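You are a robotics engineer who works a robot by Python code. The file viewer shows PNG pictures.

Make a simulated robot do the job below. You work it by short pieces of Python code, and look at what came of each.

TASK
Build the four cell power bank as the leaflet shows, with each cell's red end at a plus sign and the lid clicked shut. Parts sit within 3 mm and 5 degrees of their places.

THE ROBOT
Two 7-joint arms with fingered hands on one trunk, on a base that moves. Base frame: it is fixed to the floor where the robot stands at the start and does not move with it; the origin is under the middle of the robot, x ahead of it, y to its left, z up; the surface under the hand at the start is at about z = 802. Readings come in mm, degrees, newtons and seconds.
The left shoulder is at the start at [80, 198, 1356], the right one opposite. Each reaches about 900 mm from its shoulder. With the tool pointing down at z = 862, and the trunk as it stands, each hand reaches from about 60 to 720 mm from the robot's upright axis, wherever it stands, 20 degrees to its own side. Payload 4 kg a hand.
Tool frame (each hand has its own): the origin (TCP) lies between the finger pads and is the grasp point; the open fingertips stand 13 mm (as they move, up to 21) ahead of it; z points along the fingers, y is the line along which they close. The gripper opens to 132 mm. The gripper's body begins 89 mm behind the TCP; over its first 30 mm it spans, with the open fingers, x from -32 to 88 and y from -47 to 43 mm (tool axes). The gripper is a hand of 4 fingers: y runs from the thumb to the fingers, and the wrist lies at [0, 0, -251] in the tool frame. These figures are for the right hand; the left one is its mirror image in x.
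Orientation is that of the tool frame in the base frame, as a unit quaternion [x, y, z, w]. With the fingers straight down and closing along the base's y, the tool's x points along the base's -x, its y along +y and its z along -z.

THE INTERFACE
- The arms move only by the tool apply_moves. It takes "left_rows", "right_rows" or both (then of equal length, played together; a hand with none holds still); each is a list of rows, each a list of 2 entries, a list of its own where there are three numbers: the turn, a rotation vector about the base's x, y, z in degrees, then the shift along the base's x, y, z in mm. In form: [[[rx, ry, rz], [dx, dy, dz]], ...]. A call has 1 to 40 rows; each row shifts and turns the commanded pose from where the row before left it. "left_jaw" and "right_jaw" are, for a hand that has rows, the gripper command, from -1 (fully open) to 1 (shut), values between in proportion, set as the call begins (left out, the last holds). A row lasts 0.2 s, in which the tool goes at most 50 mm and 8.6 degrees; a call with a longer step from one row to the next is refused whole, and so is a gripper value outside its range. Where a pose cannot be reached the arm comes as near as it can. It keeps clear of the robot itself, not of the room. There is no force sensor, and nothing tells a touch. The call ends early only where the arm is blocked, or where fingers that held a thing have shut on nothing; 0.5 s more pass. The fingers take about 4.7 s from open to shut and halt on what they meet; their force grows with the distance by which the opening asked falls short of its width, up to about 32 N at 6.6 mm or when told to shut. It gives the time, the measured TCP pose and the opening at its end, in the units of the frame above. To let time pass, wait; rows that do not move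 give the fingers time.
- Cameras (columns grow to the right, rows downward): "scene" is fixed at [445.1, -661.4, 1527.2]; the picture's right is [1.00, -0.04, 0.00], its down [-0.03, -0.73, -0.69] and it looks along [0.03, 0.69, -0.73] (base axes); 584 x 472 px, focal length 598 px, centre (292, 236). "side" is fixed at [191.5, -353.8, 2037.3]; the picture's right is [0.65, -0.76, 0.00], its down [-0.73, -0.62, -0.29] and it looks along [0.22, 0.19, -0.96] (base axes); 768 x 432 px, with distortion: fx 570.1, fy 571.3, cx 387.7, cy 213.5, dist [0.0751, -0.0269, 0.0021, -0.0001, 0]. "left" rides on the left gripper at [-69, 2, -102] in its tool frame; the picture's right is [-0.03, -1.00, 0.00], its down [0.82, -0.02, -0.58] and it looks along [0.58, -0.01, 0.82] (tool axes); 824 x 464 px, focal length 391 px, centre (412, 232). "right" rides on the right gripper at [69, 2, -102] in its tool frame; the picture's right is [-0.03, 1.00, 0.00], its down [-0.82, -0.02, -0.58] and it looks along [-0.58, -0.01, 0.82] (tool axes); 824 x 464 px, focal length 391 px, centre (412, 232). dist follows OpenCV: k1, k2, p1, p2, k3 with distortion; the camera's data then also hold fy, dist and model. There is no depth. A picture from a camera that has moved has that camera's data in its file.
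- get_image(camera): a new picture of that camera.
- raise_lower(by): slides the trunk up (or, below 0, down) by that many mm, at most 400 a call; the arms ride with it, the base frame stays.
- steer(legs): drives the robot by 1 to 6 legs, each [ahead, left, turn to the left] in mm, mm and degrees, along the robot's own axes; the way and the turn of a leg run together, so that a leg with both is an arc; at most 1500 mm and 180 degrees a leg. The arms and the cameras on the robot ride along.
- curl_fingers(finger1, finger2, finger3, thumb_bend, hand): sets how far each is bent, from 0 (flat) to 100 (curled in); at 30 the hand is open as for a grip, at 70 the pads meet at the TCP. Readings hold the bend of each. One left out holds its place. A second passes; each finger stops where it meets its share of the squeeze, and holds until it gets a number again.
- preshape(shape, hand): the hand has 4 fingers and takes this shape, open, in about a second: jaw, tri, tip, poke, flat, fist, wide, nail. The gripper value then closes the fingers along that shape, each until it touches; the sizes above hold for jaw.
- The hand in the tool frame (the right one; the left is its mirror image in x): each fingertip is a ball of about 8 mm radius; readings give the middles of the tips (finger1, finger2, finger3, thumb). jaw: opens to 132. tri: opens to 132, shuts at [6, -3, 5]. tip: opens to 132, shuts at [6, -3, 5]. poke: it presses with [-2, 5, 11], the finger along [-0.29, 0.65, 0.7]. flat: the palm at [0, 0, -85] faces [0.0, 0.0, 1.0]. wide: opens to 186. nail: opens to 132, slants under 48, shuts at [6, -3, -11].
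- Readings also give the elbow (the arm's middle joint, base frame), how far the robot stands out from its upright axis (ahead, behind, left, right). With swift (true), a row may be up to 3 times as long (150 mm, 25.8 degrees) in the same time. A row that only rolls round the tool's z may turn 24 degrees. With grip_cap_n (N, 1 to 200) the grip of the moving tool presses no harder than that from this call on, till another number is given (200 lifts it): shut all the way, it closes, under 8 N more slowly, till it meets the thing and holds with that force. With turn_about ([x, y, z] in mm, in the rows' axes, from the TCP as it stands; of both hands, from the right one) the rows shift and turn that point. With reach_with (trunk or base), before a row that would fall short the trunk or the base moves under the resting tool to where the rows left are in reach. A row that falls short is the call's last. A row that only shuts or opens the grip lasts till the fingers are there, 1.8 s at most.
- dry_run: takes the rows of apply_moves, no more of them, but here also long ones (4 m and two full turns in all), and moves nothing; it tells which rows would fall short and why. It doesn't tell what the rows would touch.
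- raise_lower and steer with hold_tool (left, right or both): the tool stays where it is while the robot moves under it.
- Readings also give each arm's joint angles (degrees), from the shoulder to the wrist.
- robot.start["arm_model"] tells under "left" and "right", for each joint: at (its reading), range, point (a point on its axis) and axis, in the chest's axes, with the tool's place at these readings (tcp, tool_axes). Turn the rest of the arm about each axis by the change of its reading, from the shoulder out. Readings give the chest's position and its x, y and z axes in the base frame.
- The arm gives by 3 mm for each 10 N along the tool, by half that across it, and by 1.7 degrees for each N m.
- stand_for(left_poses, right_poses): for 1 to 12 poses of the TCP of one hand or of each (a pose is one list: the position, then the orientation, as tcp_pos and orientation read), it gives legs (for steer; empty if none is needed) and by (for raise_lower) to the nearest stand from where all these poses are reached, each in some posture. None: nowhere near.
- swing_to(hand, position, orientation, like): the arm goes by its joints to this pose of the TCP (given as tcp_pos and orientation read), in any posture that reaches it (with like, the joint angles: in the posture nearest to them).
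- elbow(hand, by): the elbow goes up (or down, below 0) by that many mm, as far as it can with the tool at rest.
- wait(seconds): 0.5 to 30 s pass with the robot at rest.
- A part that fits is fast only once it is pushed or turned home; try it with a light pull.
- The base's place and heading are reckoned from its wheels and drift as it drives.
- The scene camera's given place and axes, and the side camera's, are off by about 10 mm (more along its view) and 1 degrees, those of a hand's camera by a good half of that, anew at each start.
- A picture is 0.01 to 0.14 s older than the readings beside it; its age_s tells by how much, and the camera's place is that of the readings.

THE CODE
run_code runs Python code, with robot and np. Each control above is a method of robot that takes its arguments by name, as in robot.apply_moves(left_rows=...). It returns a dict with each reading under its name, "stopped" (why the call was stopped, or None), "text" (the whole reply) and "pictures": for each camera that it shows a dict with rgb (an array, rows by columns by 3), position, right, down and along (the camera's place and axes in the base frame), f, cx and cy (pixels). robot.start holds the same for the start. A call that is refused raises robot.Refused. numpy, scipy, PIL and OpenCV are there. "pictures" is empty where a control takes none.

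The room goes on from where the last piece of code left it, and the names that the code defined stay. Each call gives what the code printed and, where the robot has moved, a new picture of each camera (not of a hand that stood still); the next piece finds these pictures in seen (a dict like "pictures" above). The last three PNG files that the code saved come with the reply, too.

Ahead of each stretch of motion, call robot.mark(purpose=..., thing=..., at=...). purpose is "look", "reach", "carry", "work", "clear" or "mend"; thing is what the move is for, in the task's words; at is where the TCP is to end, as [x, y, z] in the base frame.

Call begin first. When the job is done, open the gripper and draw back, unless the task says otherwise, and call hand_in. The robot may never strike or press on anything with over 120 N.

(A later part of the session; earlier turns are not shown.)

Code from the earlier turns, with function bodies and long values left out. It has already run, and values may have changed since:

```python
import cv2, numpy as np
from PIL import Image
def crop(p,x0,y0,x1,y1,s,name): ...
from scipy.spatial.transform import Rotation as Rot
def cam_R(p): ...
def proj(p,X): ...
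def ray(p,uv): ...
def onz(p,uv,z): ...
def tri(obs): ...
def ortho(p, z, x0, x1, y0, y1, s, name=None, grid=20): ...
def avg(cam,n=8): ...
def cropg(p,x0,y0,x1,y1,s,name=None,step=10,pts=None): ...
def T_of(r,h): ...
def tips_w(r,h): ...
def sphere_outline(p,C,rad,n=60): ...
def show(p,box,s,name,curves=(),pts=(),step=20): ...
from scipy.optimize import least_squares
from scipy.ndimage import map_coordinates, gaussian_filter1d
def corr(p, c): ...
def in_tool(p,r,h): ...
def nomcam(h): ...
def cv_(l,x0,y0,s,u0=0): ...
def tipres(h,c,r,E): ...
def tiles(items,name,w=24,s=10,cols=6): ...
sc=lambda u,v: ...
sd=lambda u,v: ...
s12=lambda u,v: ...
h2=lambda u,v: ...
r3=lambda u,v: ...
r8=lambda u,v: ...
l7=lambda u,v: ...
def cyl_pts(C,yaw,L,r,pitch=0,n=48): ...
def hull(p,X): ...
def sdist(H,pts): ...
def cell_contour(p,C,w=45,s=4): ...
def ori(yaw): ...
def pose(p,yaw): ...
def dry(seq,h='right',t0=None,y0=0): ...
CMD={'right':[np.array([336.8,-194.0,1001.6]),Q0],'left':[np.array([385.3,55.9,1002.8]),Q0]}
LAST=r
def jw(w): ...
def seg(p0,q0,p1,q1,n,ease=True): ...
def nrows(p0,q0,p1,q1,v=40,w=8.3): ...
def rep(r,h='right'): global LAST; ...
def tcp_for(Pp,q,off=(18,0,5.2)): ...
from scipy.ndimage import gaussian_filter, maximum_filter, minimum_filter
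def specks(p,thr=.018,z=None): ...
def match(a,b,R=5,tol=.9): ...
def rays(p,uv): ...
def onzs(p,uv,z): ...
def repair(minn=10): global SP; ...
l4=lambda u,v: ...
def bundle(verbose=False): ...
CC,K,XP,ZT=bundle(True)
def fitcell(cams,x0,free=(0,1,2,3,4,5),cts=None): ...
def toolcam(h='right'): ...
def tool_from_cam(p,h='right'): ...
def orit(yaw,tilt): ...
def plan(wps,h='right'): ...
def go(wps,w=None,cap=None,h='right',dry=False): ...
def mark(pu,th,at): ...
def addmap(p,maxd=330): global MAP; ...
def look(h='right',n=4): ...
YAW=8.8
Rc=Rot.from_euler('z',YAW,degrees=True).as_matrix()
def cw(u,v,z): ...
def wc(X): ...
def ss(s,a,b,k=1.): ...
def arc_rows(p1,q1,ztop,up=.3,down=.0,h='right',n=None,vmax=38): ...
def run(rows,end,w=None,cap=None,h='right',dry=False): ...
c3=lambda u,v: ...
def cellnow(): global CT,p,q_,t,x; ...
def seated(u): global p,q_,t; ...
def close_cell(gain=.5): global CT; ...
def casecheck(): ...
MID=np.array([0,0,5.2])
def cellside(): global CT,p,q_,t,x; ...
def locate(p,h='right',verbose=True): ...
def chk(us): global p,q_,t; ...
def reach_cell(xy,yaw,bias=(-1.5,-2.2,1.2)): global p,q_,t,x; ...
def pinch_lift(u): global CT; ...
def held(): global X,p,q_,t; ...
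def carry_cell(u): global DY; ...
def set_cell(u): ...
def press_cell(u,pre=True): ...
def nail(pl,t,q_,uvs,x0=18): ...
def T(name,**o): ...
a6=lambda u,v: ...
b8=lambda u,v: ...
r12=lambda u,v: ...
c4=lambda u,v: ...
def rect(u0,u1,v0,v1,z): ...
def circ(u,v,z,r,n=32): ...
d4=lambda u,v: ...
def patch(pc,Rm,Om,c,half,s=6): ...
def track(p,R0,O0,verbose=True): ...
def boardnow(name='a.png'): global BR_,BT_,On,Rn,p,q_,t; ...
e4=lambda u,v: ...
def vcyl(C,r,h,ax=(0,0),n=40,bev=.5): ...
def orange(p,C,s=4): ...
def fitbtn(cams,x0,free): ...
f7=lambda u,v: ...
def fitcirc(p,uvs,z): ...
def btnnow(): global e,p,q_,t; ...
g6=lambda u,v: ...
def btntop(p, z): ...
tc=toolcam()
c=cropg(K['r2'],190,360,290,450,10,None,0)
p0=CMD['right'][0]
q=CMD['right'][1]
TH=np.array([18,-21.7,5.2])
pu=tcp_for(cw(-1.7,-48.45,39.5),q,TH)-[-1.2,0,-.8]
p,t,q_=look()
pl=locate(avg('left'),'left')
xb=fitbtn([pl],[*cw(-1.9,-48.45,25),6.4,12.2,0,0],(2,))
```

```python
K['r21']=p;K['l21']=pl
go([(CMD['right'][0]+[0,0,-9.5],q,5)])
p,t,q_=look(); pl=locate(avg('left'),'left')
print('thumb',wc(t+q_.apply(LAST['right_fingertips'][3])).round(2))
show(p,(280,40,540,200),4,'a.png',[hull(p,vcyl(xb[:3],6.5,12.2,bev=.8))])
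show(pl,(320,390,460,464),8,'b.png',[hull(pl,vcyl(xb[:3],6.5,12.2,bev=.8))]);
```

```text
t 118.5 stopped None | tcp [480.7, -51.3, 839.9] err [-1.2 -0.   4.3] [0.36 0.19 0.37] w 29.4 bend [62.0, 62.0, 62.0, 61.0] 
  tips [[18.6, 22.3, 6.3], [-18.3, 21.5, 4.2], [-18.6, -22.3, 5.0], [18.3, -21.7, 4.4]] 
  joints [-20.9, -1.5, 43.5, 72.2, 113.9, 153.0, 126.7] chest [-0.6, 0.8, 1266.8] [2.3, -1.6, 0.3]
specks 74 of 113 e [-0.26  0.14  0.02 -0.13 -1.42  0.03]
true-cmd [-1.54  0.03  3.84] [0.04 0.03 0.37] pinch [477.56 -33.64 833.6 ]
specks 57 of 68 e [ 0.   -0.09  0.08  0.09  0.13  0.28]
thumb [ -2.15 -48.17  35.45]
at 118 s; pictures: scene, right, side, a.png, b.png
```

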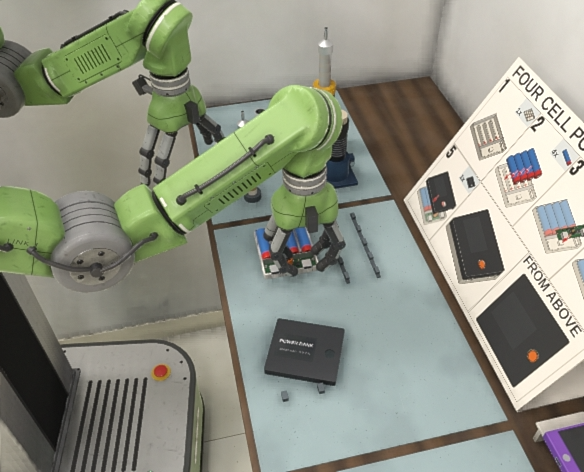

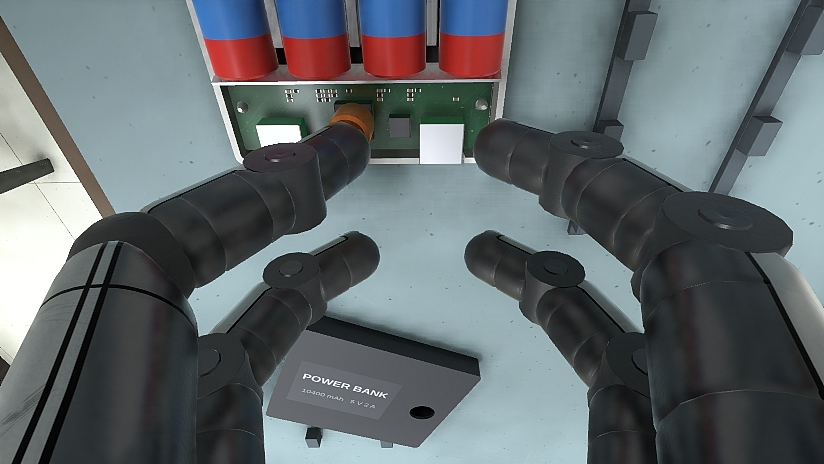

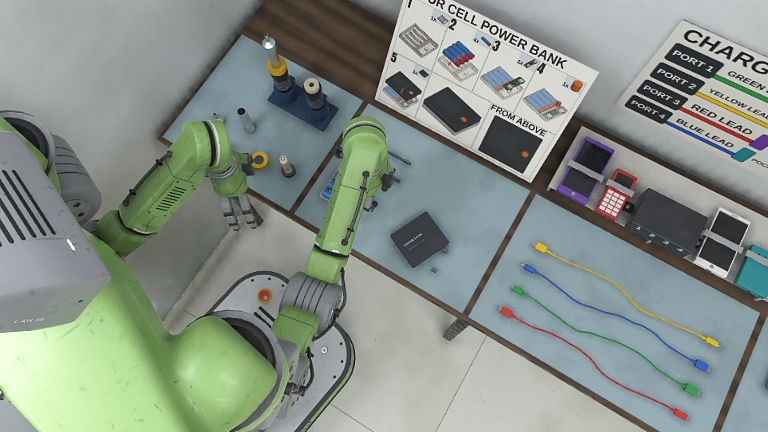

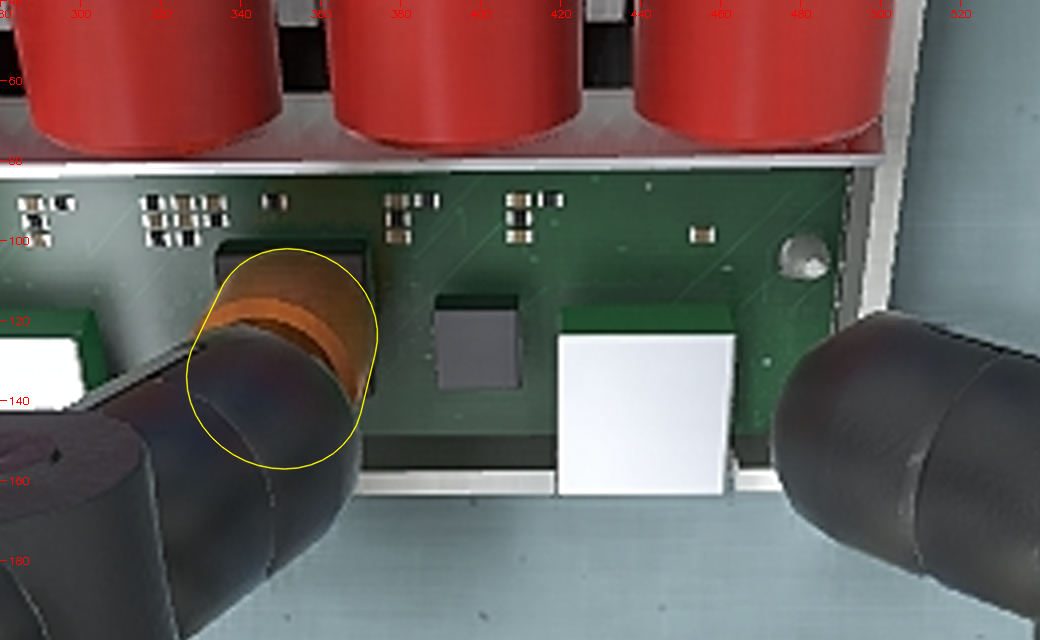

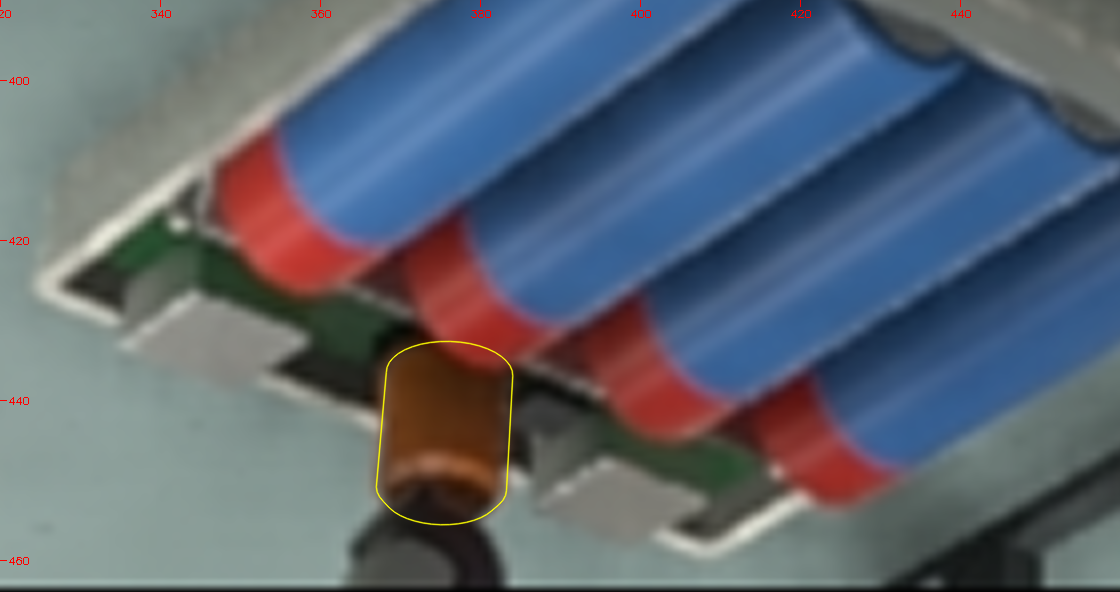

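```python
K['r22']=p
# lid frame: origin at the centre of its top, axes as the case's (hole toward -v)
def lidR(a): return Rot.from_euler('z',a[3],degrees=True).as_matrix()@Rot.from_rotvec(np.radians([a[4],a[5],0])).as_matrix()
def lid_edges(a):
    W,L,H,hu,hv,hr=a[6:12]; s=np.linspace(-.86,.86,30); E_=[]
    for nm,z in(('t',0),('b',-H)):
        for sg in(1,-1):
            E_.append((nm,np.c_[np.full(30,sg*W/2),s*L/2,np.full(30,z)],np.tile([0,1,0],(30,1)),[sg,0,0]))
            E_.append((nm,np.c_[s*W/2,np.full(30,sg*L/2),np.full(30,z)],np.tile([1,0,0],(30,1)),[0,sg,0]))
    c=circ(0,0,0,1,30); E_.append(('h',c*hr+[hu,hv,0],np.c_[-c[:,1],c[:,0],c[:,2]],[0,0,1]))
    R=lidR(a); return [(nm,X@R.T+a[:3],Tg@R.T,R@n) for nm,X,Tg,n in E_]
def edgefit(cams,a0,free,model,ranges=(6,3,2),thr=.035):
    a=np.array(a0,float); free=list(free); G=[gaussian_filter(np.log(p['rgb'].astype(float).mean(2)+15),.7) for p in cams]
    for R_ in ranges:
        ob=[]
        for p,g in zip(cams,G):
            for k,(nm,X,Tg,n) in enumerate(model(a)):
                if nm=='b' and (p['position']-X.mean(0))@n<8: continue
                uv=proj(p,X); tg=proj(p,X+.1*Tg)-uv; tg/=np.linalg.norm(tg,axis=1)[:,None]; nn=np.c_[-tg[:,1],tg[:,0]]
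                d=np.arange(-R_,R_+.01,.25); S_=uv[:,None]+d[None,:,None]*nn[:,None]
                pr=np.abs(np.gradient(map_coordinates(g,[S_[...,1],S_[...,0]],order=3,mode='nearest'),.25,axis=1)); i=pr.argmax(1)
                ok=(pr.max(1)>thr)&(i>0)&(i<len(d)-1)&(uv[:,0]>8)&(uv[:,0]<g.shape[1]-8)&(uv[:,1]>8)&(uv[:,1]<g.shape[0]-8)
                if nm=='h': ok&=((X-X.mean(0))@(p['position']-X.mean(0))>-100)
                if ok.sum()>2: ob.append((p,k,ok,(uv+d[i][:,None]*nn)[ok],nn[ok]))
        def f(y):
            b=a.copy();b[free]=y;M=model(b); return np.concatenate([((proj(p,M[k][1][ok])-o)*nn).sum(1) for p,k,ok,o,nn in ob]+[(y-a[free])*.05])
        s=least_squares(f,a[free],loss='cauchy',f_scale=.4); a[free]=s.x
    print('fit',a.round(2),len(s.fun),np.median(np.abs(s.fun)).round(2)); return a
a0=[471.5,-199.3,ZT+12.2,75,0,0,89.5,99.5,12.2,-2,-35,7.7]
LID=edgefit([K[k] for k in('r11','r12','r17','r22','r0','r5')],a0,[0,1,2,3,6,7,8,9,10,11],lid_edges); print(LID[2]-ZT)
def lidcurves(p,a): return [proj(p,X[[0,-1]] if nm!='h' else X) for nm,X,_,n in lid_edges(a)]
show(K['r11'],(210,300,510,464),4,'a.png',lidcurves(K['r11'],LID))
show(K['r22'],(250,300,510,464),4,'b.png',lidcurves(K['r22'],LID))
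for uv in((750,146),(853,162),(727,244),(824,263),(1367,260),(1457,272),(1319,349),(1408,365)):
    print(((onz(K['r11'],(210+uv[0]/5,300+uv[1]/5),ZT+8)-LID[:3])@lidR(LID)).round(1))
T('block',r11=(210+750/5,300+146/5),r0=r3(288,293))
```

```text
fit [ 471.61 -198.94  810.1    75.19    0.      0.     89.72  100.48   11.15
   -2.18  -35.23    7.29] 858 0.03
11.157740076498499
[-58.  -37.6  -3.2]
[-61.6 -30.5  -3.2]
[-47.5 -32.7  -3.2]
[-50.6 -25.4  -3.2]
[-78.8   7.7  -3.2]
[-82.4  14.2  -3.2]
[-68.3  12.4  -3.2]
[-71.6  19.5  -3.2]
block [ 489.95 -263.93  803.09] h 4.15 case [  -3.44 -277.84] [[8.4, -3.9], [2.1, 3.2]]
at 118 s; pictures: a.png, b.png
```

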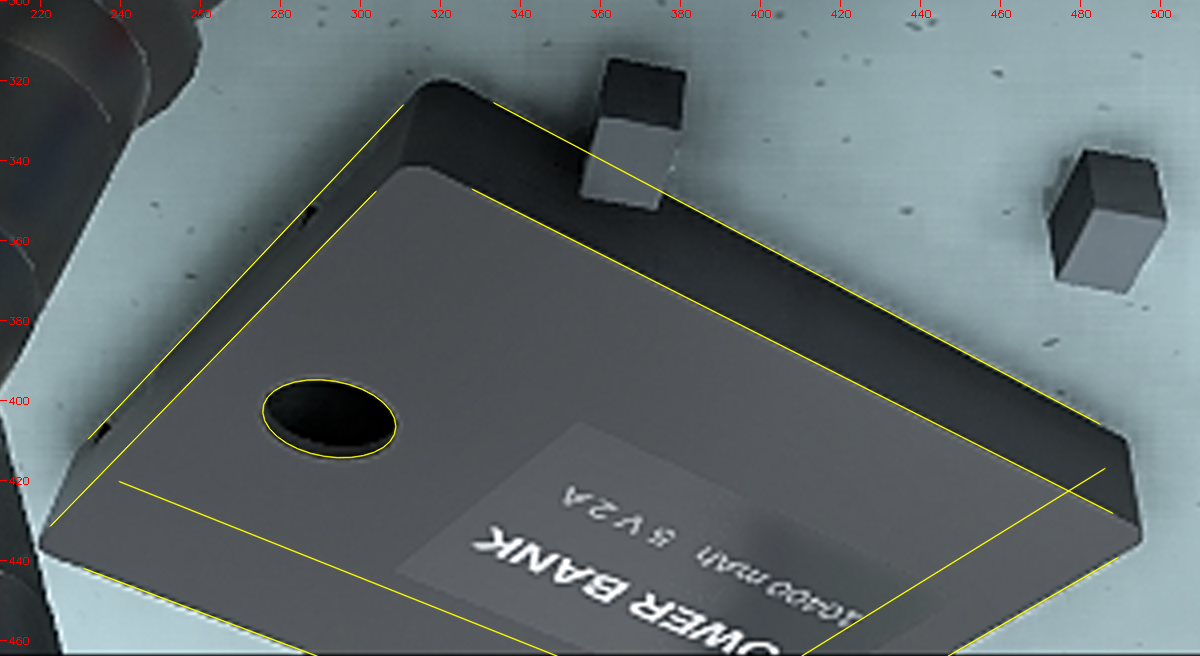

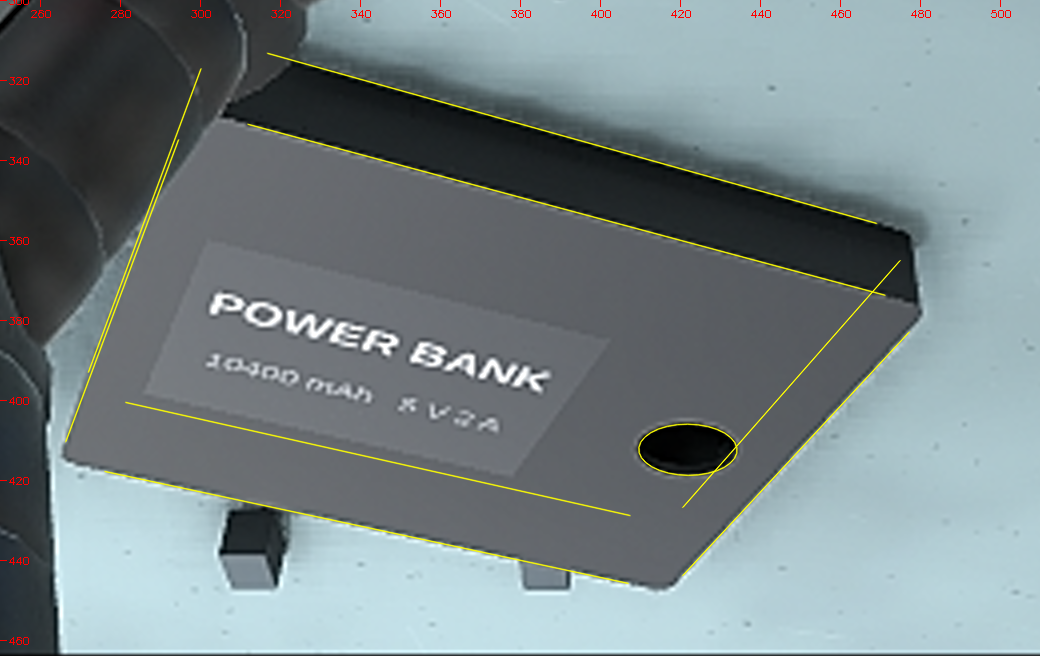

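```python
PIN=MID
q=orit(LID[3]-90,0); G=LID[:3]+lidR(LID)@[0,4.5,0]; pg=tcp_for([G[0],G[1],ZT+14],q,MID)
mark('reach','lid',pg-[0,0,3.5])
p0,q0=CMD['right']; pre=seg(p0,q0,p0+[0,0,14],q0,1)
r=run(pre,[p0+[0,0,14],q0])
r=run(*arc_rows(pg-[-.6,-1.5,0],q,ZT+52,up=.15,down=.35),w=103)
if r:
    p,t,q_=look(); a=edgefit([p],LID,[0,1,3],lid_edges,(3,2))
    print('mid in lid',((t+q_.apply(MID)-a[:3])@lidR(a)).round(2))
    pl=locate(avg('left'),'left'); K['l23']=pl
    show(pl,(300,330,520,464),5,'b.png',[hull(pl,vcyl(xb[:3],6.5,12.2,bev=.8))])
```

```text
rows 1
t 119.1 stopped None | tcp [481.5, -51.4, 850.0] err [-0.4 -0.1  0.4] [0.04 0.16 0.21] w 26.6 bend [62.0, 62.0, 62.0, 62.0] 
  tips [[18.6, 22.3, 6.3], [-18.3, 21.5, 4.2], [-18.6, -22.3, 5.0], [18.2, -22.4, 5.5]] 
  joints [-21.2, -2.4, 46.5, 71.1, 111.4, 155.6, 124.6] chest [0.7, 0.6, 1266.9] [2.3, -1.6, 0.3]
rows 14
t 122.3 stopped None | tcp [466.3, -198.4, 818.6] err [-1.6 -2.1  0.5] [-0.2   0.26 -0.12] w 101.9 bend [39.0, 39.0, 39.0, 39.0] 
  tips [[17.7, 59.1, 5.4], [-17.4, 59.2, 5.3], [-18.1, -59.3, 4.9], [17.4, -59.2, 4.6]] 
  joints [0.0, -18.6, 60.3, 67.0, 126.2, 139.6, 51.2] chest [0.2, 0.1, 1267.0] [2.3, -1.6, 0.3]
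specks 98 of 133 e [ 0.04  0.09 -0.01 -1.01 -0.05  0.64]
true-cmd [-1.95 -2.78 -0.96] [-0.1   0.1  -0.12] pinch [ 465.9  -199.08  811.99]
fit [ 471.59 -198.91  810.1    75.19    0.      0.     89.72  100.48   11.15
   -2.18  -35.23    7.29] 154 0.25
mid in lid [-1.62  5.45  1.88]
specks 60 of 71 e [ 0.02 -0.04  0.05 -0.62 -0.22 -0.24]
at 122 s; pictures: scene, right, side, b.png
```

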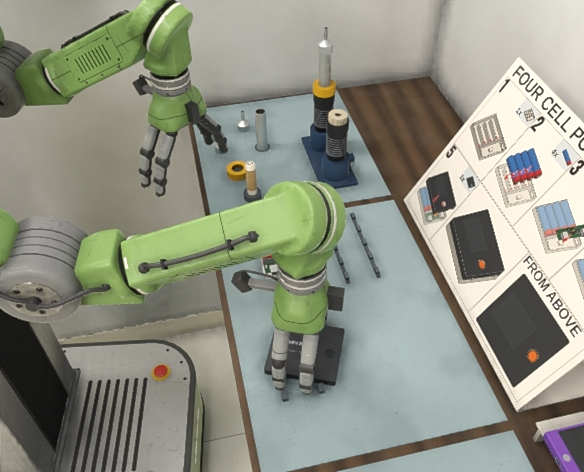

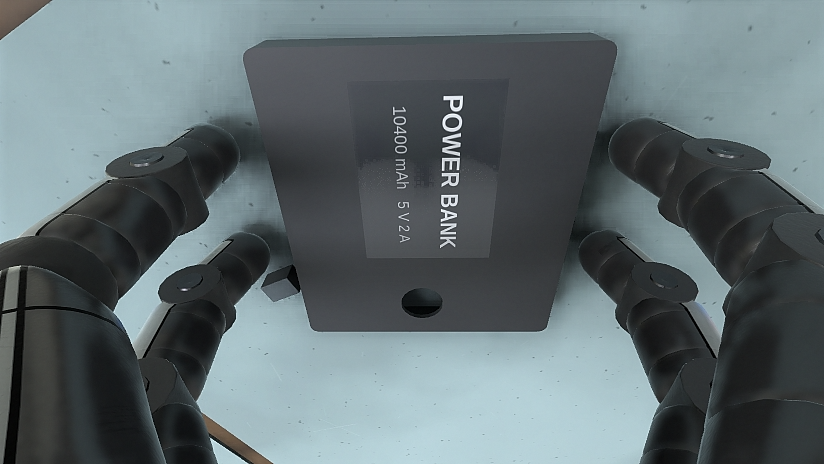

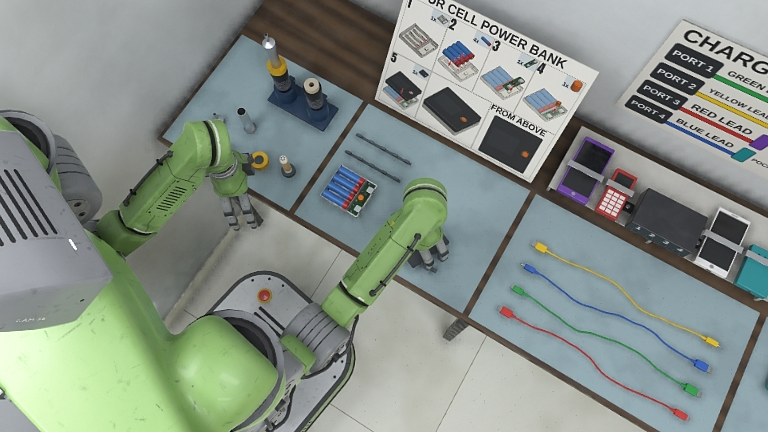

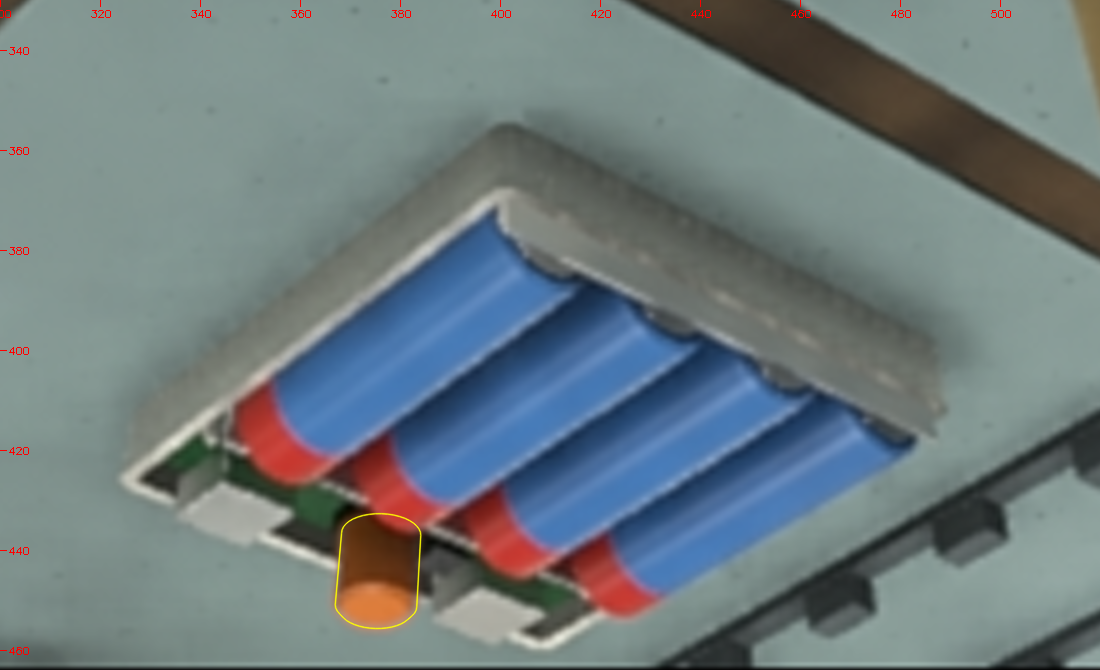

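```python
K['r23']=p
q=CMD['right'][1]; p1=CMD['right'][0]+lidR(LID)@[1.6,0,-4]
go([(p1,q,2)])
go([(p1,q,4)],w=0,cap=12)
p,t,q_=look(); a=edgefit([p],LID,[0,1,3],lid_edges,(6,3,2))
print('mid in lid',((t+q_.apply(MID)-a[:3])@lidR(a)).round(2))
LT=q_.inv().apply(a[:3]-t); LRm=q_.inv().as_matrix()@lidR(a)
def lid_pred(t,q_):
    a=LID.copy(); a[:3]=t+q_.apply(LT); R=q_.as_matrix()@LRm; a[3]=np.degrees(np.arctan2(R[1,0],R[0,0]))
    a[4:6]=np.degrees(Rot.from_matrix(Rot.from_euler('z',-a[3],degrees=True).as_matrix()@R).as_rotvec())[:2]; return a
top_only=lambda a:[e for e in lid_edges(a) if e[0]!='b']
def lidnow():
    global p,t,q_,a,LT,LRm
    p,t,q_=look(); a=edgefit([p],lid_pred(t,q_),range(6),top_only,(4,2,1.5),thr=.02)
    LT=q_.inv().apply(a[:3]-t); LRm=q_.inv().as_matrix()@lidR(a)
    print('lid in tool',LT.round(2),'in case',wc(a[:3]).round(2),'dyaw',round(a[3]-YAW,2),'tilt',a[4:6].round(2))
mark('carry','lid',cw(0,-8,27))
go([(p1+[0,0,18],q,2)]); lidnow()
```

```text
t 123.0 stopped None | tcp [467.4, -196.4, 815.3] err [-0.9 -1.7  1.2] [-0.1   0.13 -0.25] w 102.0 bend [39.0, 39.0, 39.0, 39.0] 
  tips [[17.7, 59.1, 5.4], [-17.4, 59.2, 5.3], [-18.1, -59.3, 4.9], [17.4, -59.2, 4.6]] 
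  joints [-0.2, -18.3, 59.6, 67.1, 126.7, 139.0, 52.0] chest [1.8, -0.3, 1266.9] [2.3, -1.6, 0.3]
t 125.0 stopped None | tcp [467.1, -196.1, 815.6] err [-1.2 -1.4  1.5] [ 0.    0.   -0.12] w 82.7 bend [46.0, 45.0, 44.0, 45.0] 
  tips [[18.1, 47.8, 4.5], [-17.8, 49.0, 5.0], [-18.8, -51.3, 4.2], [17.6, -51.2, 6.4]] 
  joints [-0.2, -18.3, 59.6, 67.2, 126.8, 139.0, 51.9] chest [1.6, -0.1, 1266.8] [2.3, -1.6, 0.3]
specks 96 of 146 e [ 0.06  0.04  0.04 -1.44 -0.06  0.61]
true-cmd [-1.69 -2.25  1.1 ] [ 0.05 -0.07 -0.12] pinch [ 466.59 -196.99  810.04]
fit [ 471.5  -199.3   810.1    75.45    0.      0.     89.72  100.48   11.15
   -2.18  -35.23    7.29] 139 0.24
mid in lid [ 1.    5.34 -0.06]
t 126.0 stopped None | tcp [466.8, -195.9, 832.7] err [-1.5 -1.2  0.6] [-0.23  0.03 -0.13] w 82.7 bend [46.0, 45.0, 44.0, 45.0] 
  tips [[18.1, 47.8, 4.5], [-17.8, 49.0, 5.0], [-18.8, -51.3, 4.2], [17.6, -51.2, 6.4]] 
  joints [-0.4, -19.2, 63.2, 66.3, 123.8, 142.7, 49.3] chest [2.0, -0.4, 1266.8] [2.3, -1.6, 0.3]
specks 92 of 134 e [ 0.    0.1  -0.02 -0.69 -0.29  0.29]
true-cmd [-1.62 -2.21 -0.33] [-0.09  0.02 -0.14] pinch [ 466.65 -196.97  826.62]
fit [ 471.51 -199.53  826.71   75.41   -0.2     0.04   89.72  100.48   11.15
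   -2.18  -35.23    7.29] 129 0.22
lid in tool [-5.35 -1.23  5.11] in case [ -11.81 -211.38   27.77] dyaw 66.61 tilt [-0.2   0.04]
at 126 s; pictures: scene, right, side
```

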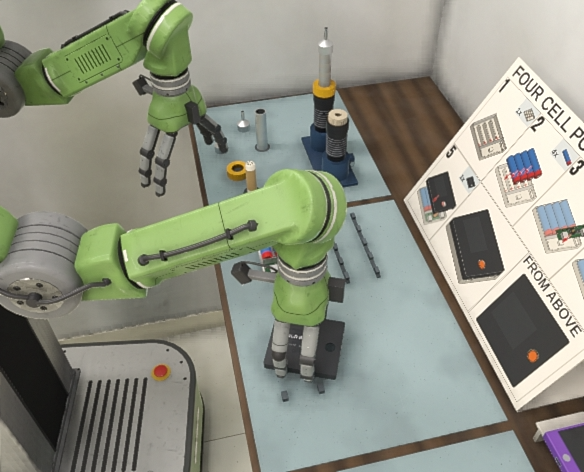

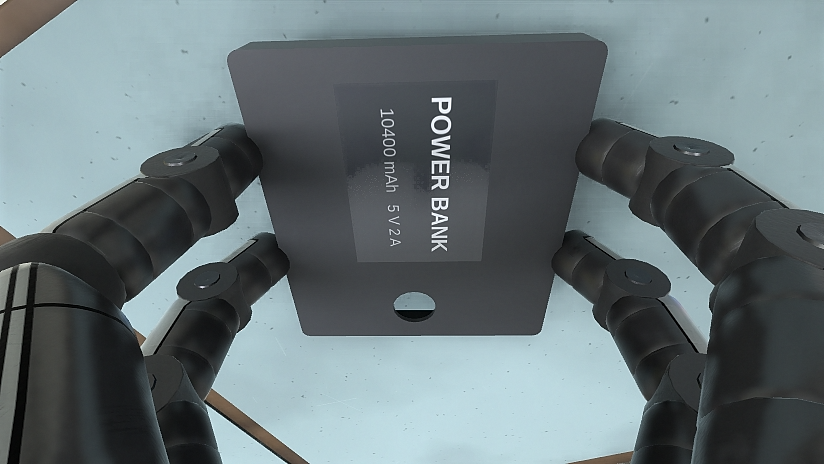

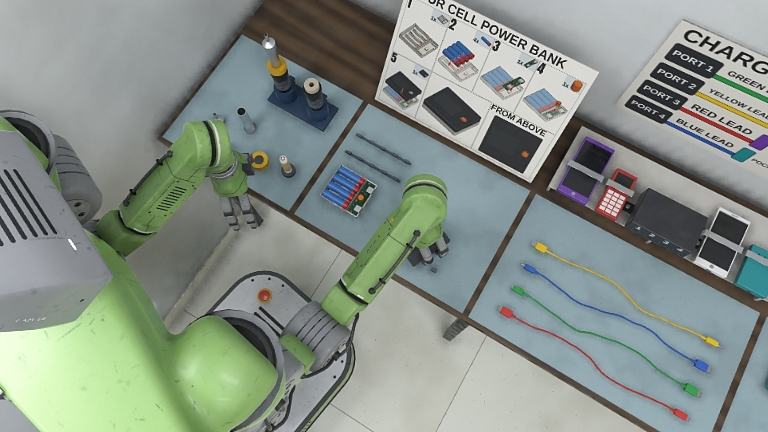

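```python
rim=lambda a:[e for e in lid_edges(a) if e[0]=='t']
c0=LID.copy(); c0[:4]=[*cw(.1,-13.3,10.9),YAW]
for ks,fr in((['r6','r13','r7','r17'],[0,1,3,6,7]),(['r17'],[0,1,3]),(['r20'],[0,1,3]),(['r21'],[0,1,3]),(['r22'],[0,1,3])):
    c=edgefit([K[k] for k in ks],c0,fr,rim,(2.5,1.5)); print(ks,wc(c[:3]).round(2),round(c[3]-YAW,2))
h5=lambda u,v:(280+u/5,40+v/5); h4=lambda u,v:(280+u/4,40+v/4)
print([wc(onz(K['r22'],h4(*a),ZT+z)).round(2) for a,z in(((301,26),10.6),((605,22),10.6),((876,170),10.9),((860,300),10.9),((908,170),10.9),((450,495),10.9))])
```

```text
fit [453.17  -1.94 809.85   8.95   0.     0.    88.9  100.16  11.15  -2.18
 -35.23   7.29] 189 0.33
['r6', 'r13', 'r7', 'r17'] [  0.3  -13.31  10.9 ] 0.15
fit [453.38  -1.67 809.85   9.15   0.     0.    89.72 100.48  11.15  -2.18
 -35.23   7.29] 43 0.2
['r17'] [  0.54 -13.07  10.9 ] 0.35
fit [453.01  -1.99 809.85   8.94   0.     0.    89.72 100.48  11.15  -2.18
 -35.23   7.29] 37 0.18
['r20'] [  0.13 -13.33  10.9 ] 0.14
fit [453.47  -1.84 809.85   8.6    0.     0.    89.72 100.48  11.15  -2.18
 -35.23   7.29] 37 0.09
['r21'] [  0.61 -13.25  10.9 ] -0.2
fit [453.5   -1.84 809.85   8.72   0.     0.    89.72 100.48  11.15  -2.18
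 -35.23   7.29] 32 0.07
['r22'] [  0.64 -13.26  10.9 ] -0.08
[array([  0.63, -26.42,  10.6 ]), array([ 22.45, -26.4 ,  10.6 ]), array([ 42.92, -36.82,  10.9 ]), array([ 42.84, -46.79,  10.9 ]), array([ 45.31, -36.84,  10.9 ]), array([  9.69, -63.61,  10.9 ])]
at 126 s; pictures: none, as the robot has not moved
```

```python
TG=np.array([.5,-13.35])
q=Rot.from_euler('z',YAW-a[3]-.4,degrees=True)*CMD['right'][1]
ph=tcp_for(cw(*TG,38.5),q,LT)-[-1.4,.1,-.3]
mark('carry','lid',ph-[0,0,16])
r=run(*arc_rows(ph,q,ZT+52,up=.22,down=.25,vmax=28))
def lidshow():
    pl=locate(avg('left'),'left',False); cropg(pl,300,335,520,464,5,'b.png',0)
if r: lidnow(); lidshow()
```

```text
rows 14
t 129.3 stopped None | tcp [455.1, 4.0, 842.2] err [-0.1  0.6 -0.7] [0.06 0.25 0.1 ] w 82.7 bend [46.0, 45.0, 44.0, 45.0] 
  tips [[18.1, 47.8, 4.5], [-17.8, 49.0, 5.0], [-18.8, -51.3, 4.2], [17.6, -51.2, 6.4]] 
  joints [-28.1, -4.9, 50.0, 68.3, 118.5, 149.9, 138.3] chest [1.5, -0.0, 1267.7] [2.3, -1.6, 0.3]
specks 81 of 104 e [-0.12  0.08  0.02 -0.55 -1.27 -0.38]
true-cmd [-0.93  0.48 -0.41] [-0.08  0.15  0.12] pinch [454.28   3.89 837.24]
fit [453.84  -1.59 837.32   8.67  -0.29   0.09  89.72 100.48  11.15  -2.18
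 -35.23   7.29] 127 0.23
lid in tool [-5.35 -1.23  5.13] in case [  1.01 -13.06  38.38] dyaw -0.13 tilt [-0.29  0.09]
at 129 s; pictures: scene, right, side, b.png
```

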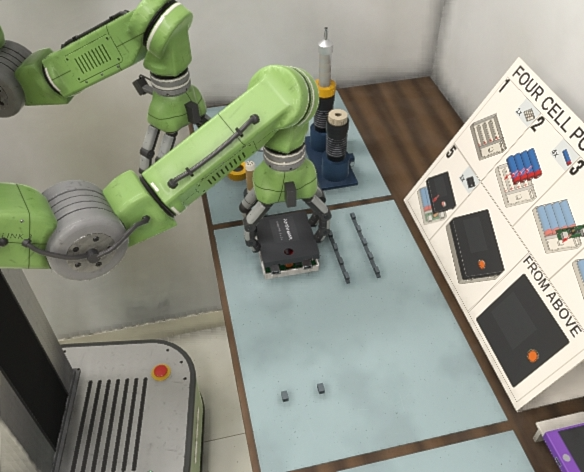

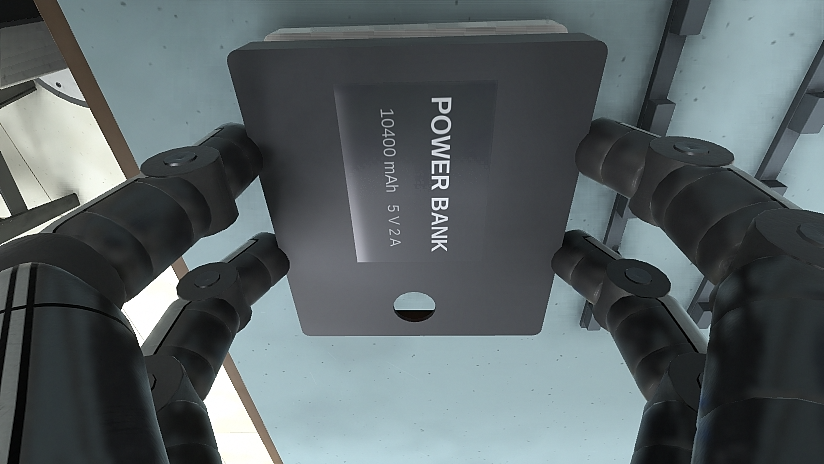

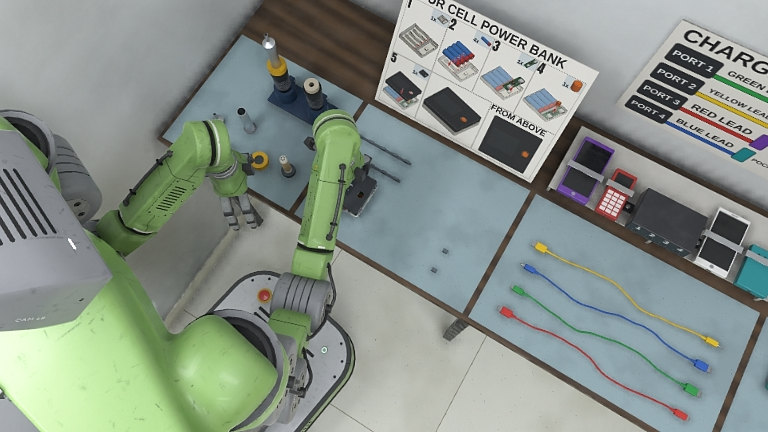

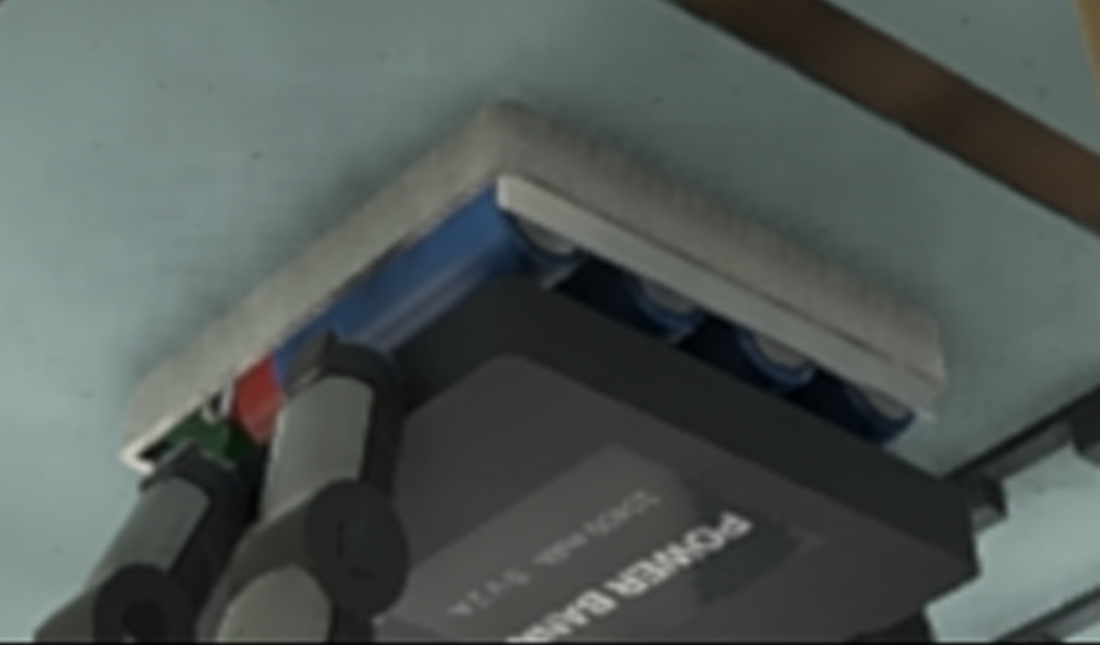

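```python
go([(CMD['right'][0]+Rc@[-.45,-.2,-10],CMD['right'][1],3)]); lidnow(); lidshow()
```

```text
t 130.3 stopped None | tcp [454.0, 3.4, 832.1] err [-0.8  0.2 -0.8] [0.06 0.25 0.1 ] w 82.7 bend [46.0, 45.0, 44.0, 45.0] 
  tips [[18.1, 47.8, 4.5], [-17.8, 49.0, 5.0], [-18.8, -51.3, 4.2], [17.6, -51.2, 6.4]] 
  joints [-28.0, -4.5, 47.2, 69.6, 120.5, 147.5, 140.1] chest [1.6, -0.0, 1267.7] [2.3, -1.6, 0.3]
specks 83 of 109 e [-0.12  0.08 -0.12  0.02 -0.92 -0.1 ]
true-cmd [-0.73 -0.37 -1.51] [-0.1   0.15  0.18] pinch [454.08   2.78 826.14]
fit [453.65  -2.69 826.22   8.72  -0.32   0.12  89.72 100.48  11.15  -2.18
 -35.23   7.29] 126 0.24
lid in tool [-5.35 -1.22  5.13] in case [  0.65 -14.12  27.27] dyaw -0.08 tilt [-0.32  0.12]
at 130 s; pictures: scene, right, side, b.png
```

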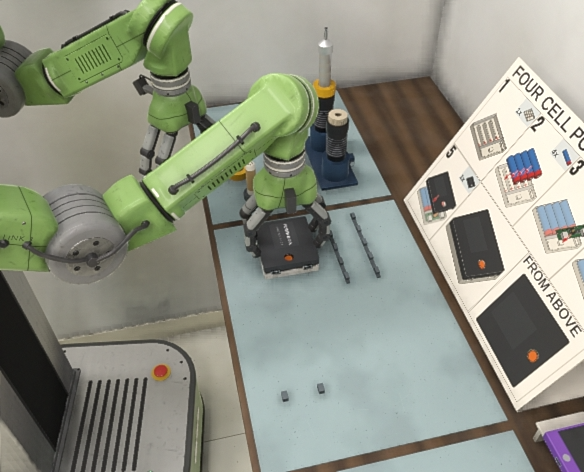

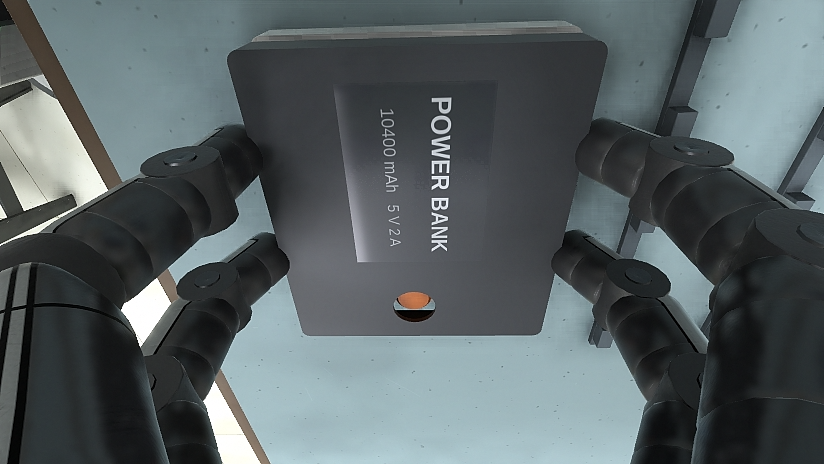

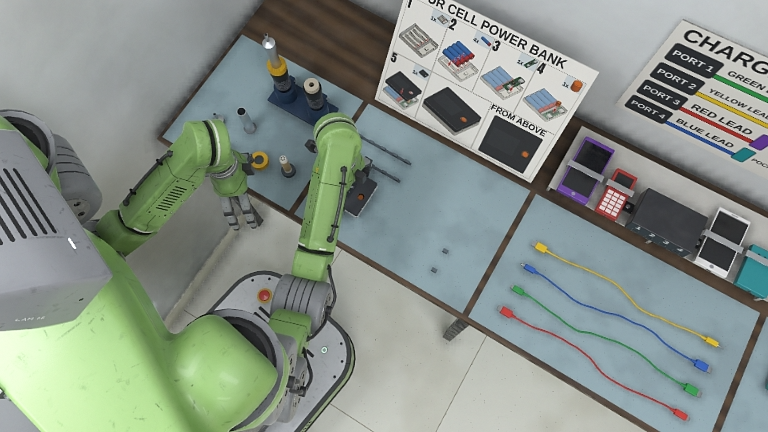

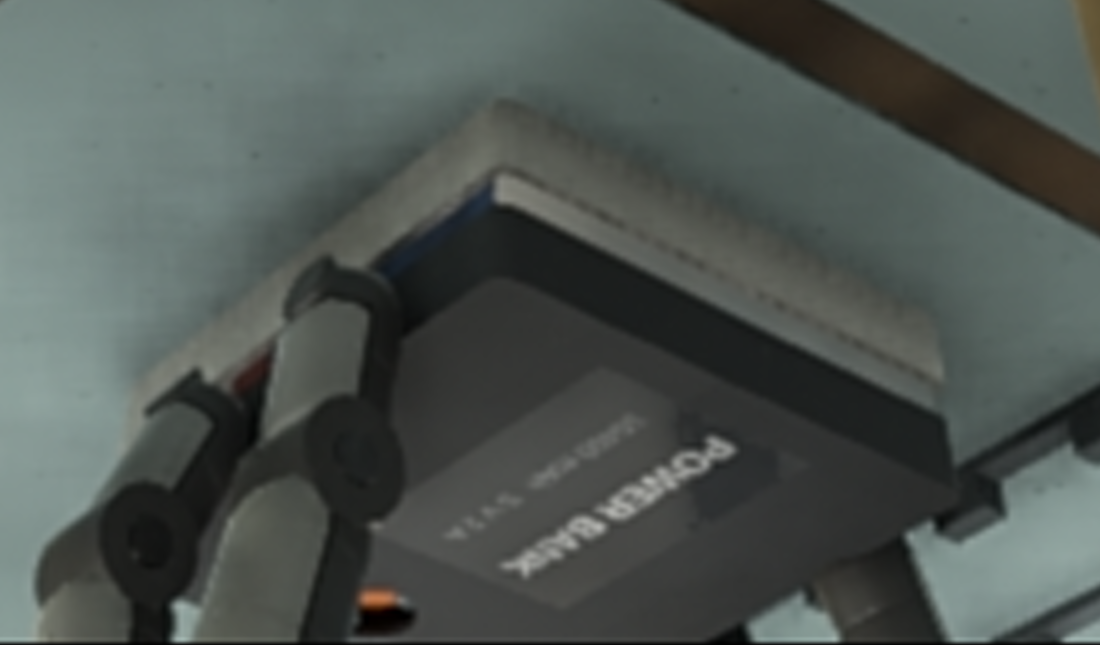

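```python
q=CMD['right'][1]
go([(CMD['right'][0]+Rc@[-.1,.85,0],q,1)]); lidnow()
e=wc(a[:3])[:2]-TG
if np.abs(e).max()<.45:
    go([(CMD['right'][0]+Rc@[-e[0]*.5,-e[1]*.5,-5.4],q,4)]); lidnow()
lidshow()
```

```text
t 130.5 stopped None | tcp [454.0, 3.5, 832.2] err [-0.6 -0.5 -0.7] [0.06 0.25 0.18] w 82.7 bend [46.0, 45.0, 44.0, 45.0] 
  tips [[18.1, 47.8, 4.5], [-17.8, 49.0, 5.0], [-18.8, -51.3, 4.2], [17.6, -51.2, 6.4]] 
  joints [-28.0, -4.5, 47.2, 69.6, 120.5, 147.5, 140.1] chest [1.6, -0.0, 1267.7] [2.3, -1.6, 0.3]
specks 85 of 115 e [-0.11  0.09 -0.08 -0.03 -1.23  0.4 ]
true-cmd [-0.6  -1.08 -1.94] [-0.07  0.11  0.17] pinch [453.98   2.9  825.72]
fit [453.54  -2.57 825.81   8.7   -0.28   0.04  89.72 100.48  11.15  -2.18
 -35.23   7.29] 128 0.22
lid in tool [-5.35 -1.22  5.11] in case [  0.57 -13.99  26.87] dyaw -0.1 tilt [-0.28  0.04]
at 131 s; pictures: scene, side, b.png
```

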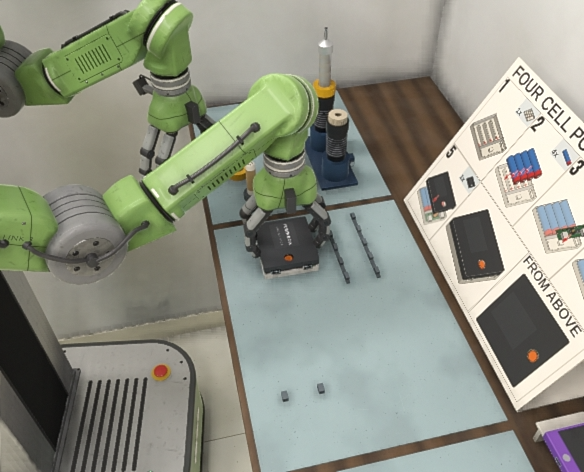

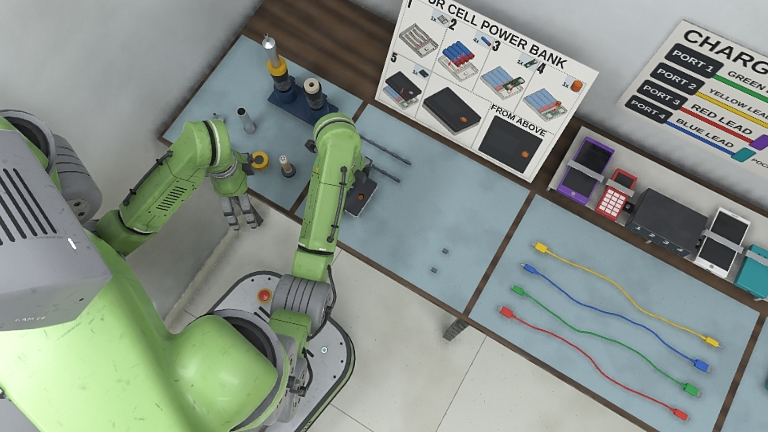

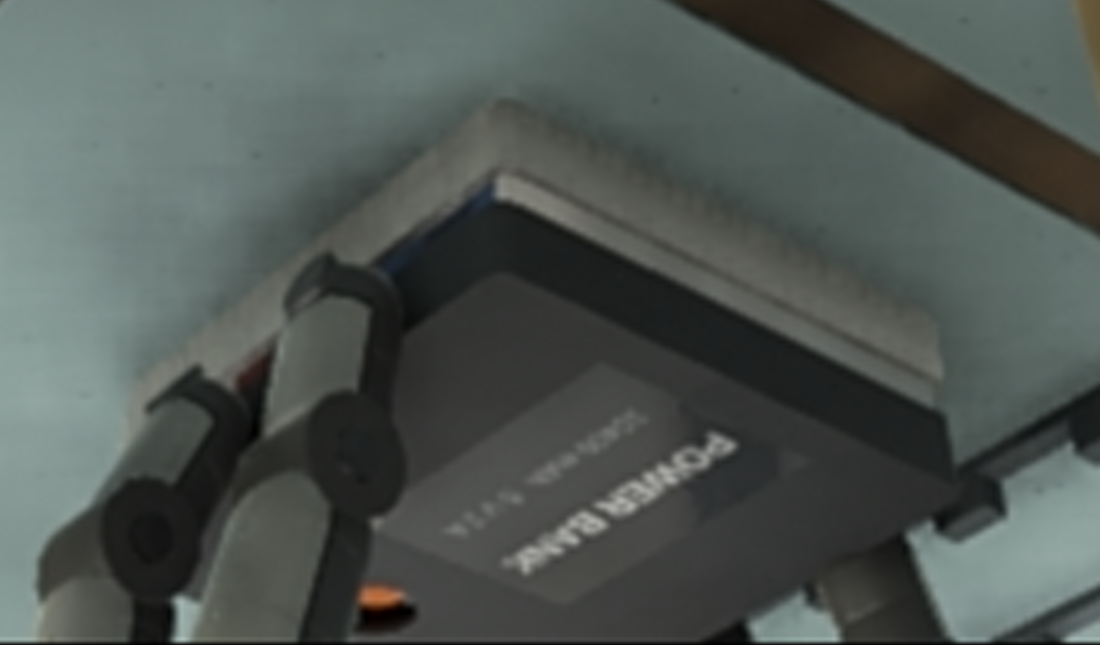

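```python
p0=CMD['right'][0]
go([(p0+Rc@[0,.55,-.6],q,1),(p0+Rc@[0,.55,-5.2],q,4)]); lidnow(); lidshow()
cropg(p,370,270,460,345,8,'a.png');
```

```text
t 131.8 stopped None | tcp [453.0, 4.5, 827.7] err [-1.5 -0.   0. ] [0.15 0.17 0.18] w 82.7 bend [46.0, 45.0, 44.0, 45.0] 
  tips [[18.1, 47.8, 4.5], [-17.8, 49.0, 5.0], [-18.8, -51.3, 4.2], [17.6, -51.2, 6.4]] 
  joints [-28.2, -4.2, 46.1, 70.1, 121.3, 146.5, 141.1] chest [1.4, 0.1, 1267.8] [2.3, -1.6, 0.3]
specks 89 of 120 e [-0.22  0.07 -0.06  0.63 -1.29 -0.47]
true-cmd [-1.51  0.09 -0.42] [-0.03  0.13  0.21] pinch [452.98   4.61 822.03]
fit [452.61  -0.85 822.12   8.77  -0.15   0.21  89.72 100.48  11.15  -2.18
 -35.23   7.29] 127 0.22
lid in tool [-5.35 -1.17  5.11] in case [ -0.09 -12.14  23.18] dyaw -0.03 tilt [-0.15  0.21]
at 132 s; pictures: scene, right, side, b.png, a.png
```

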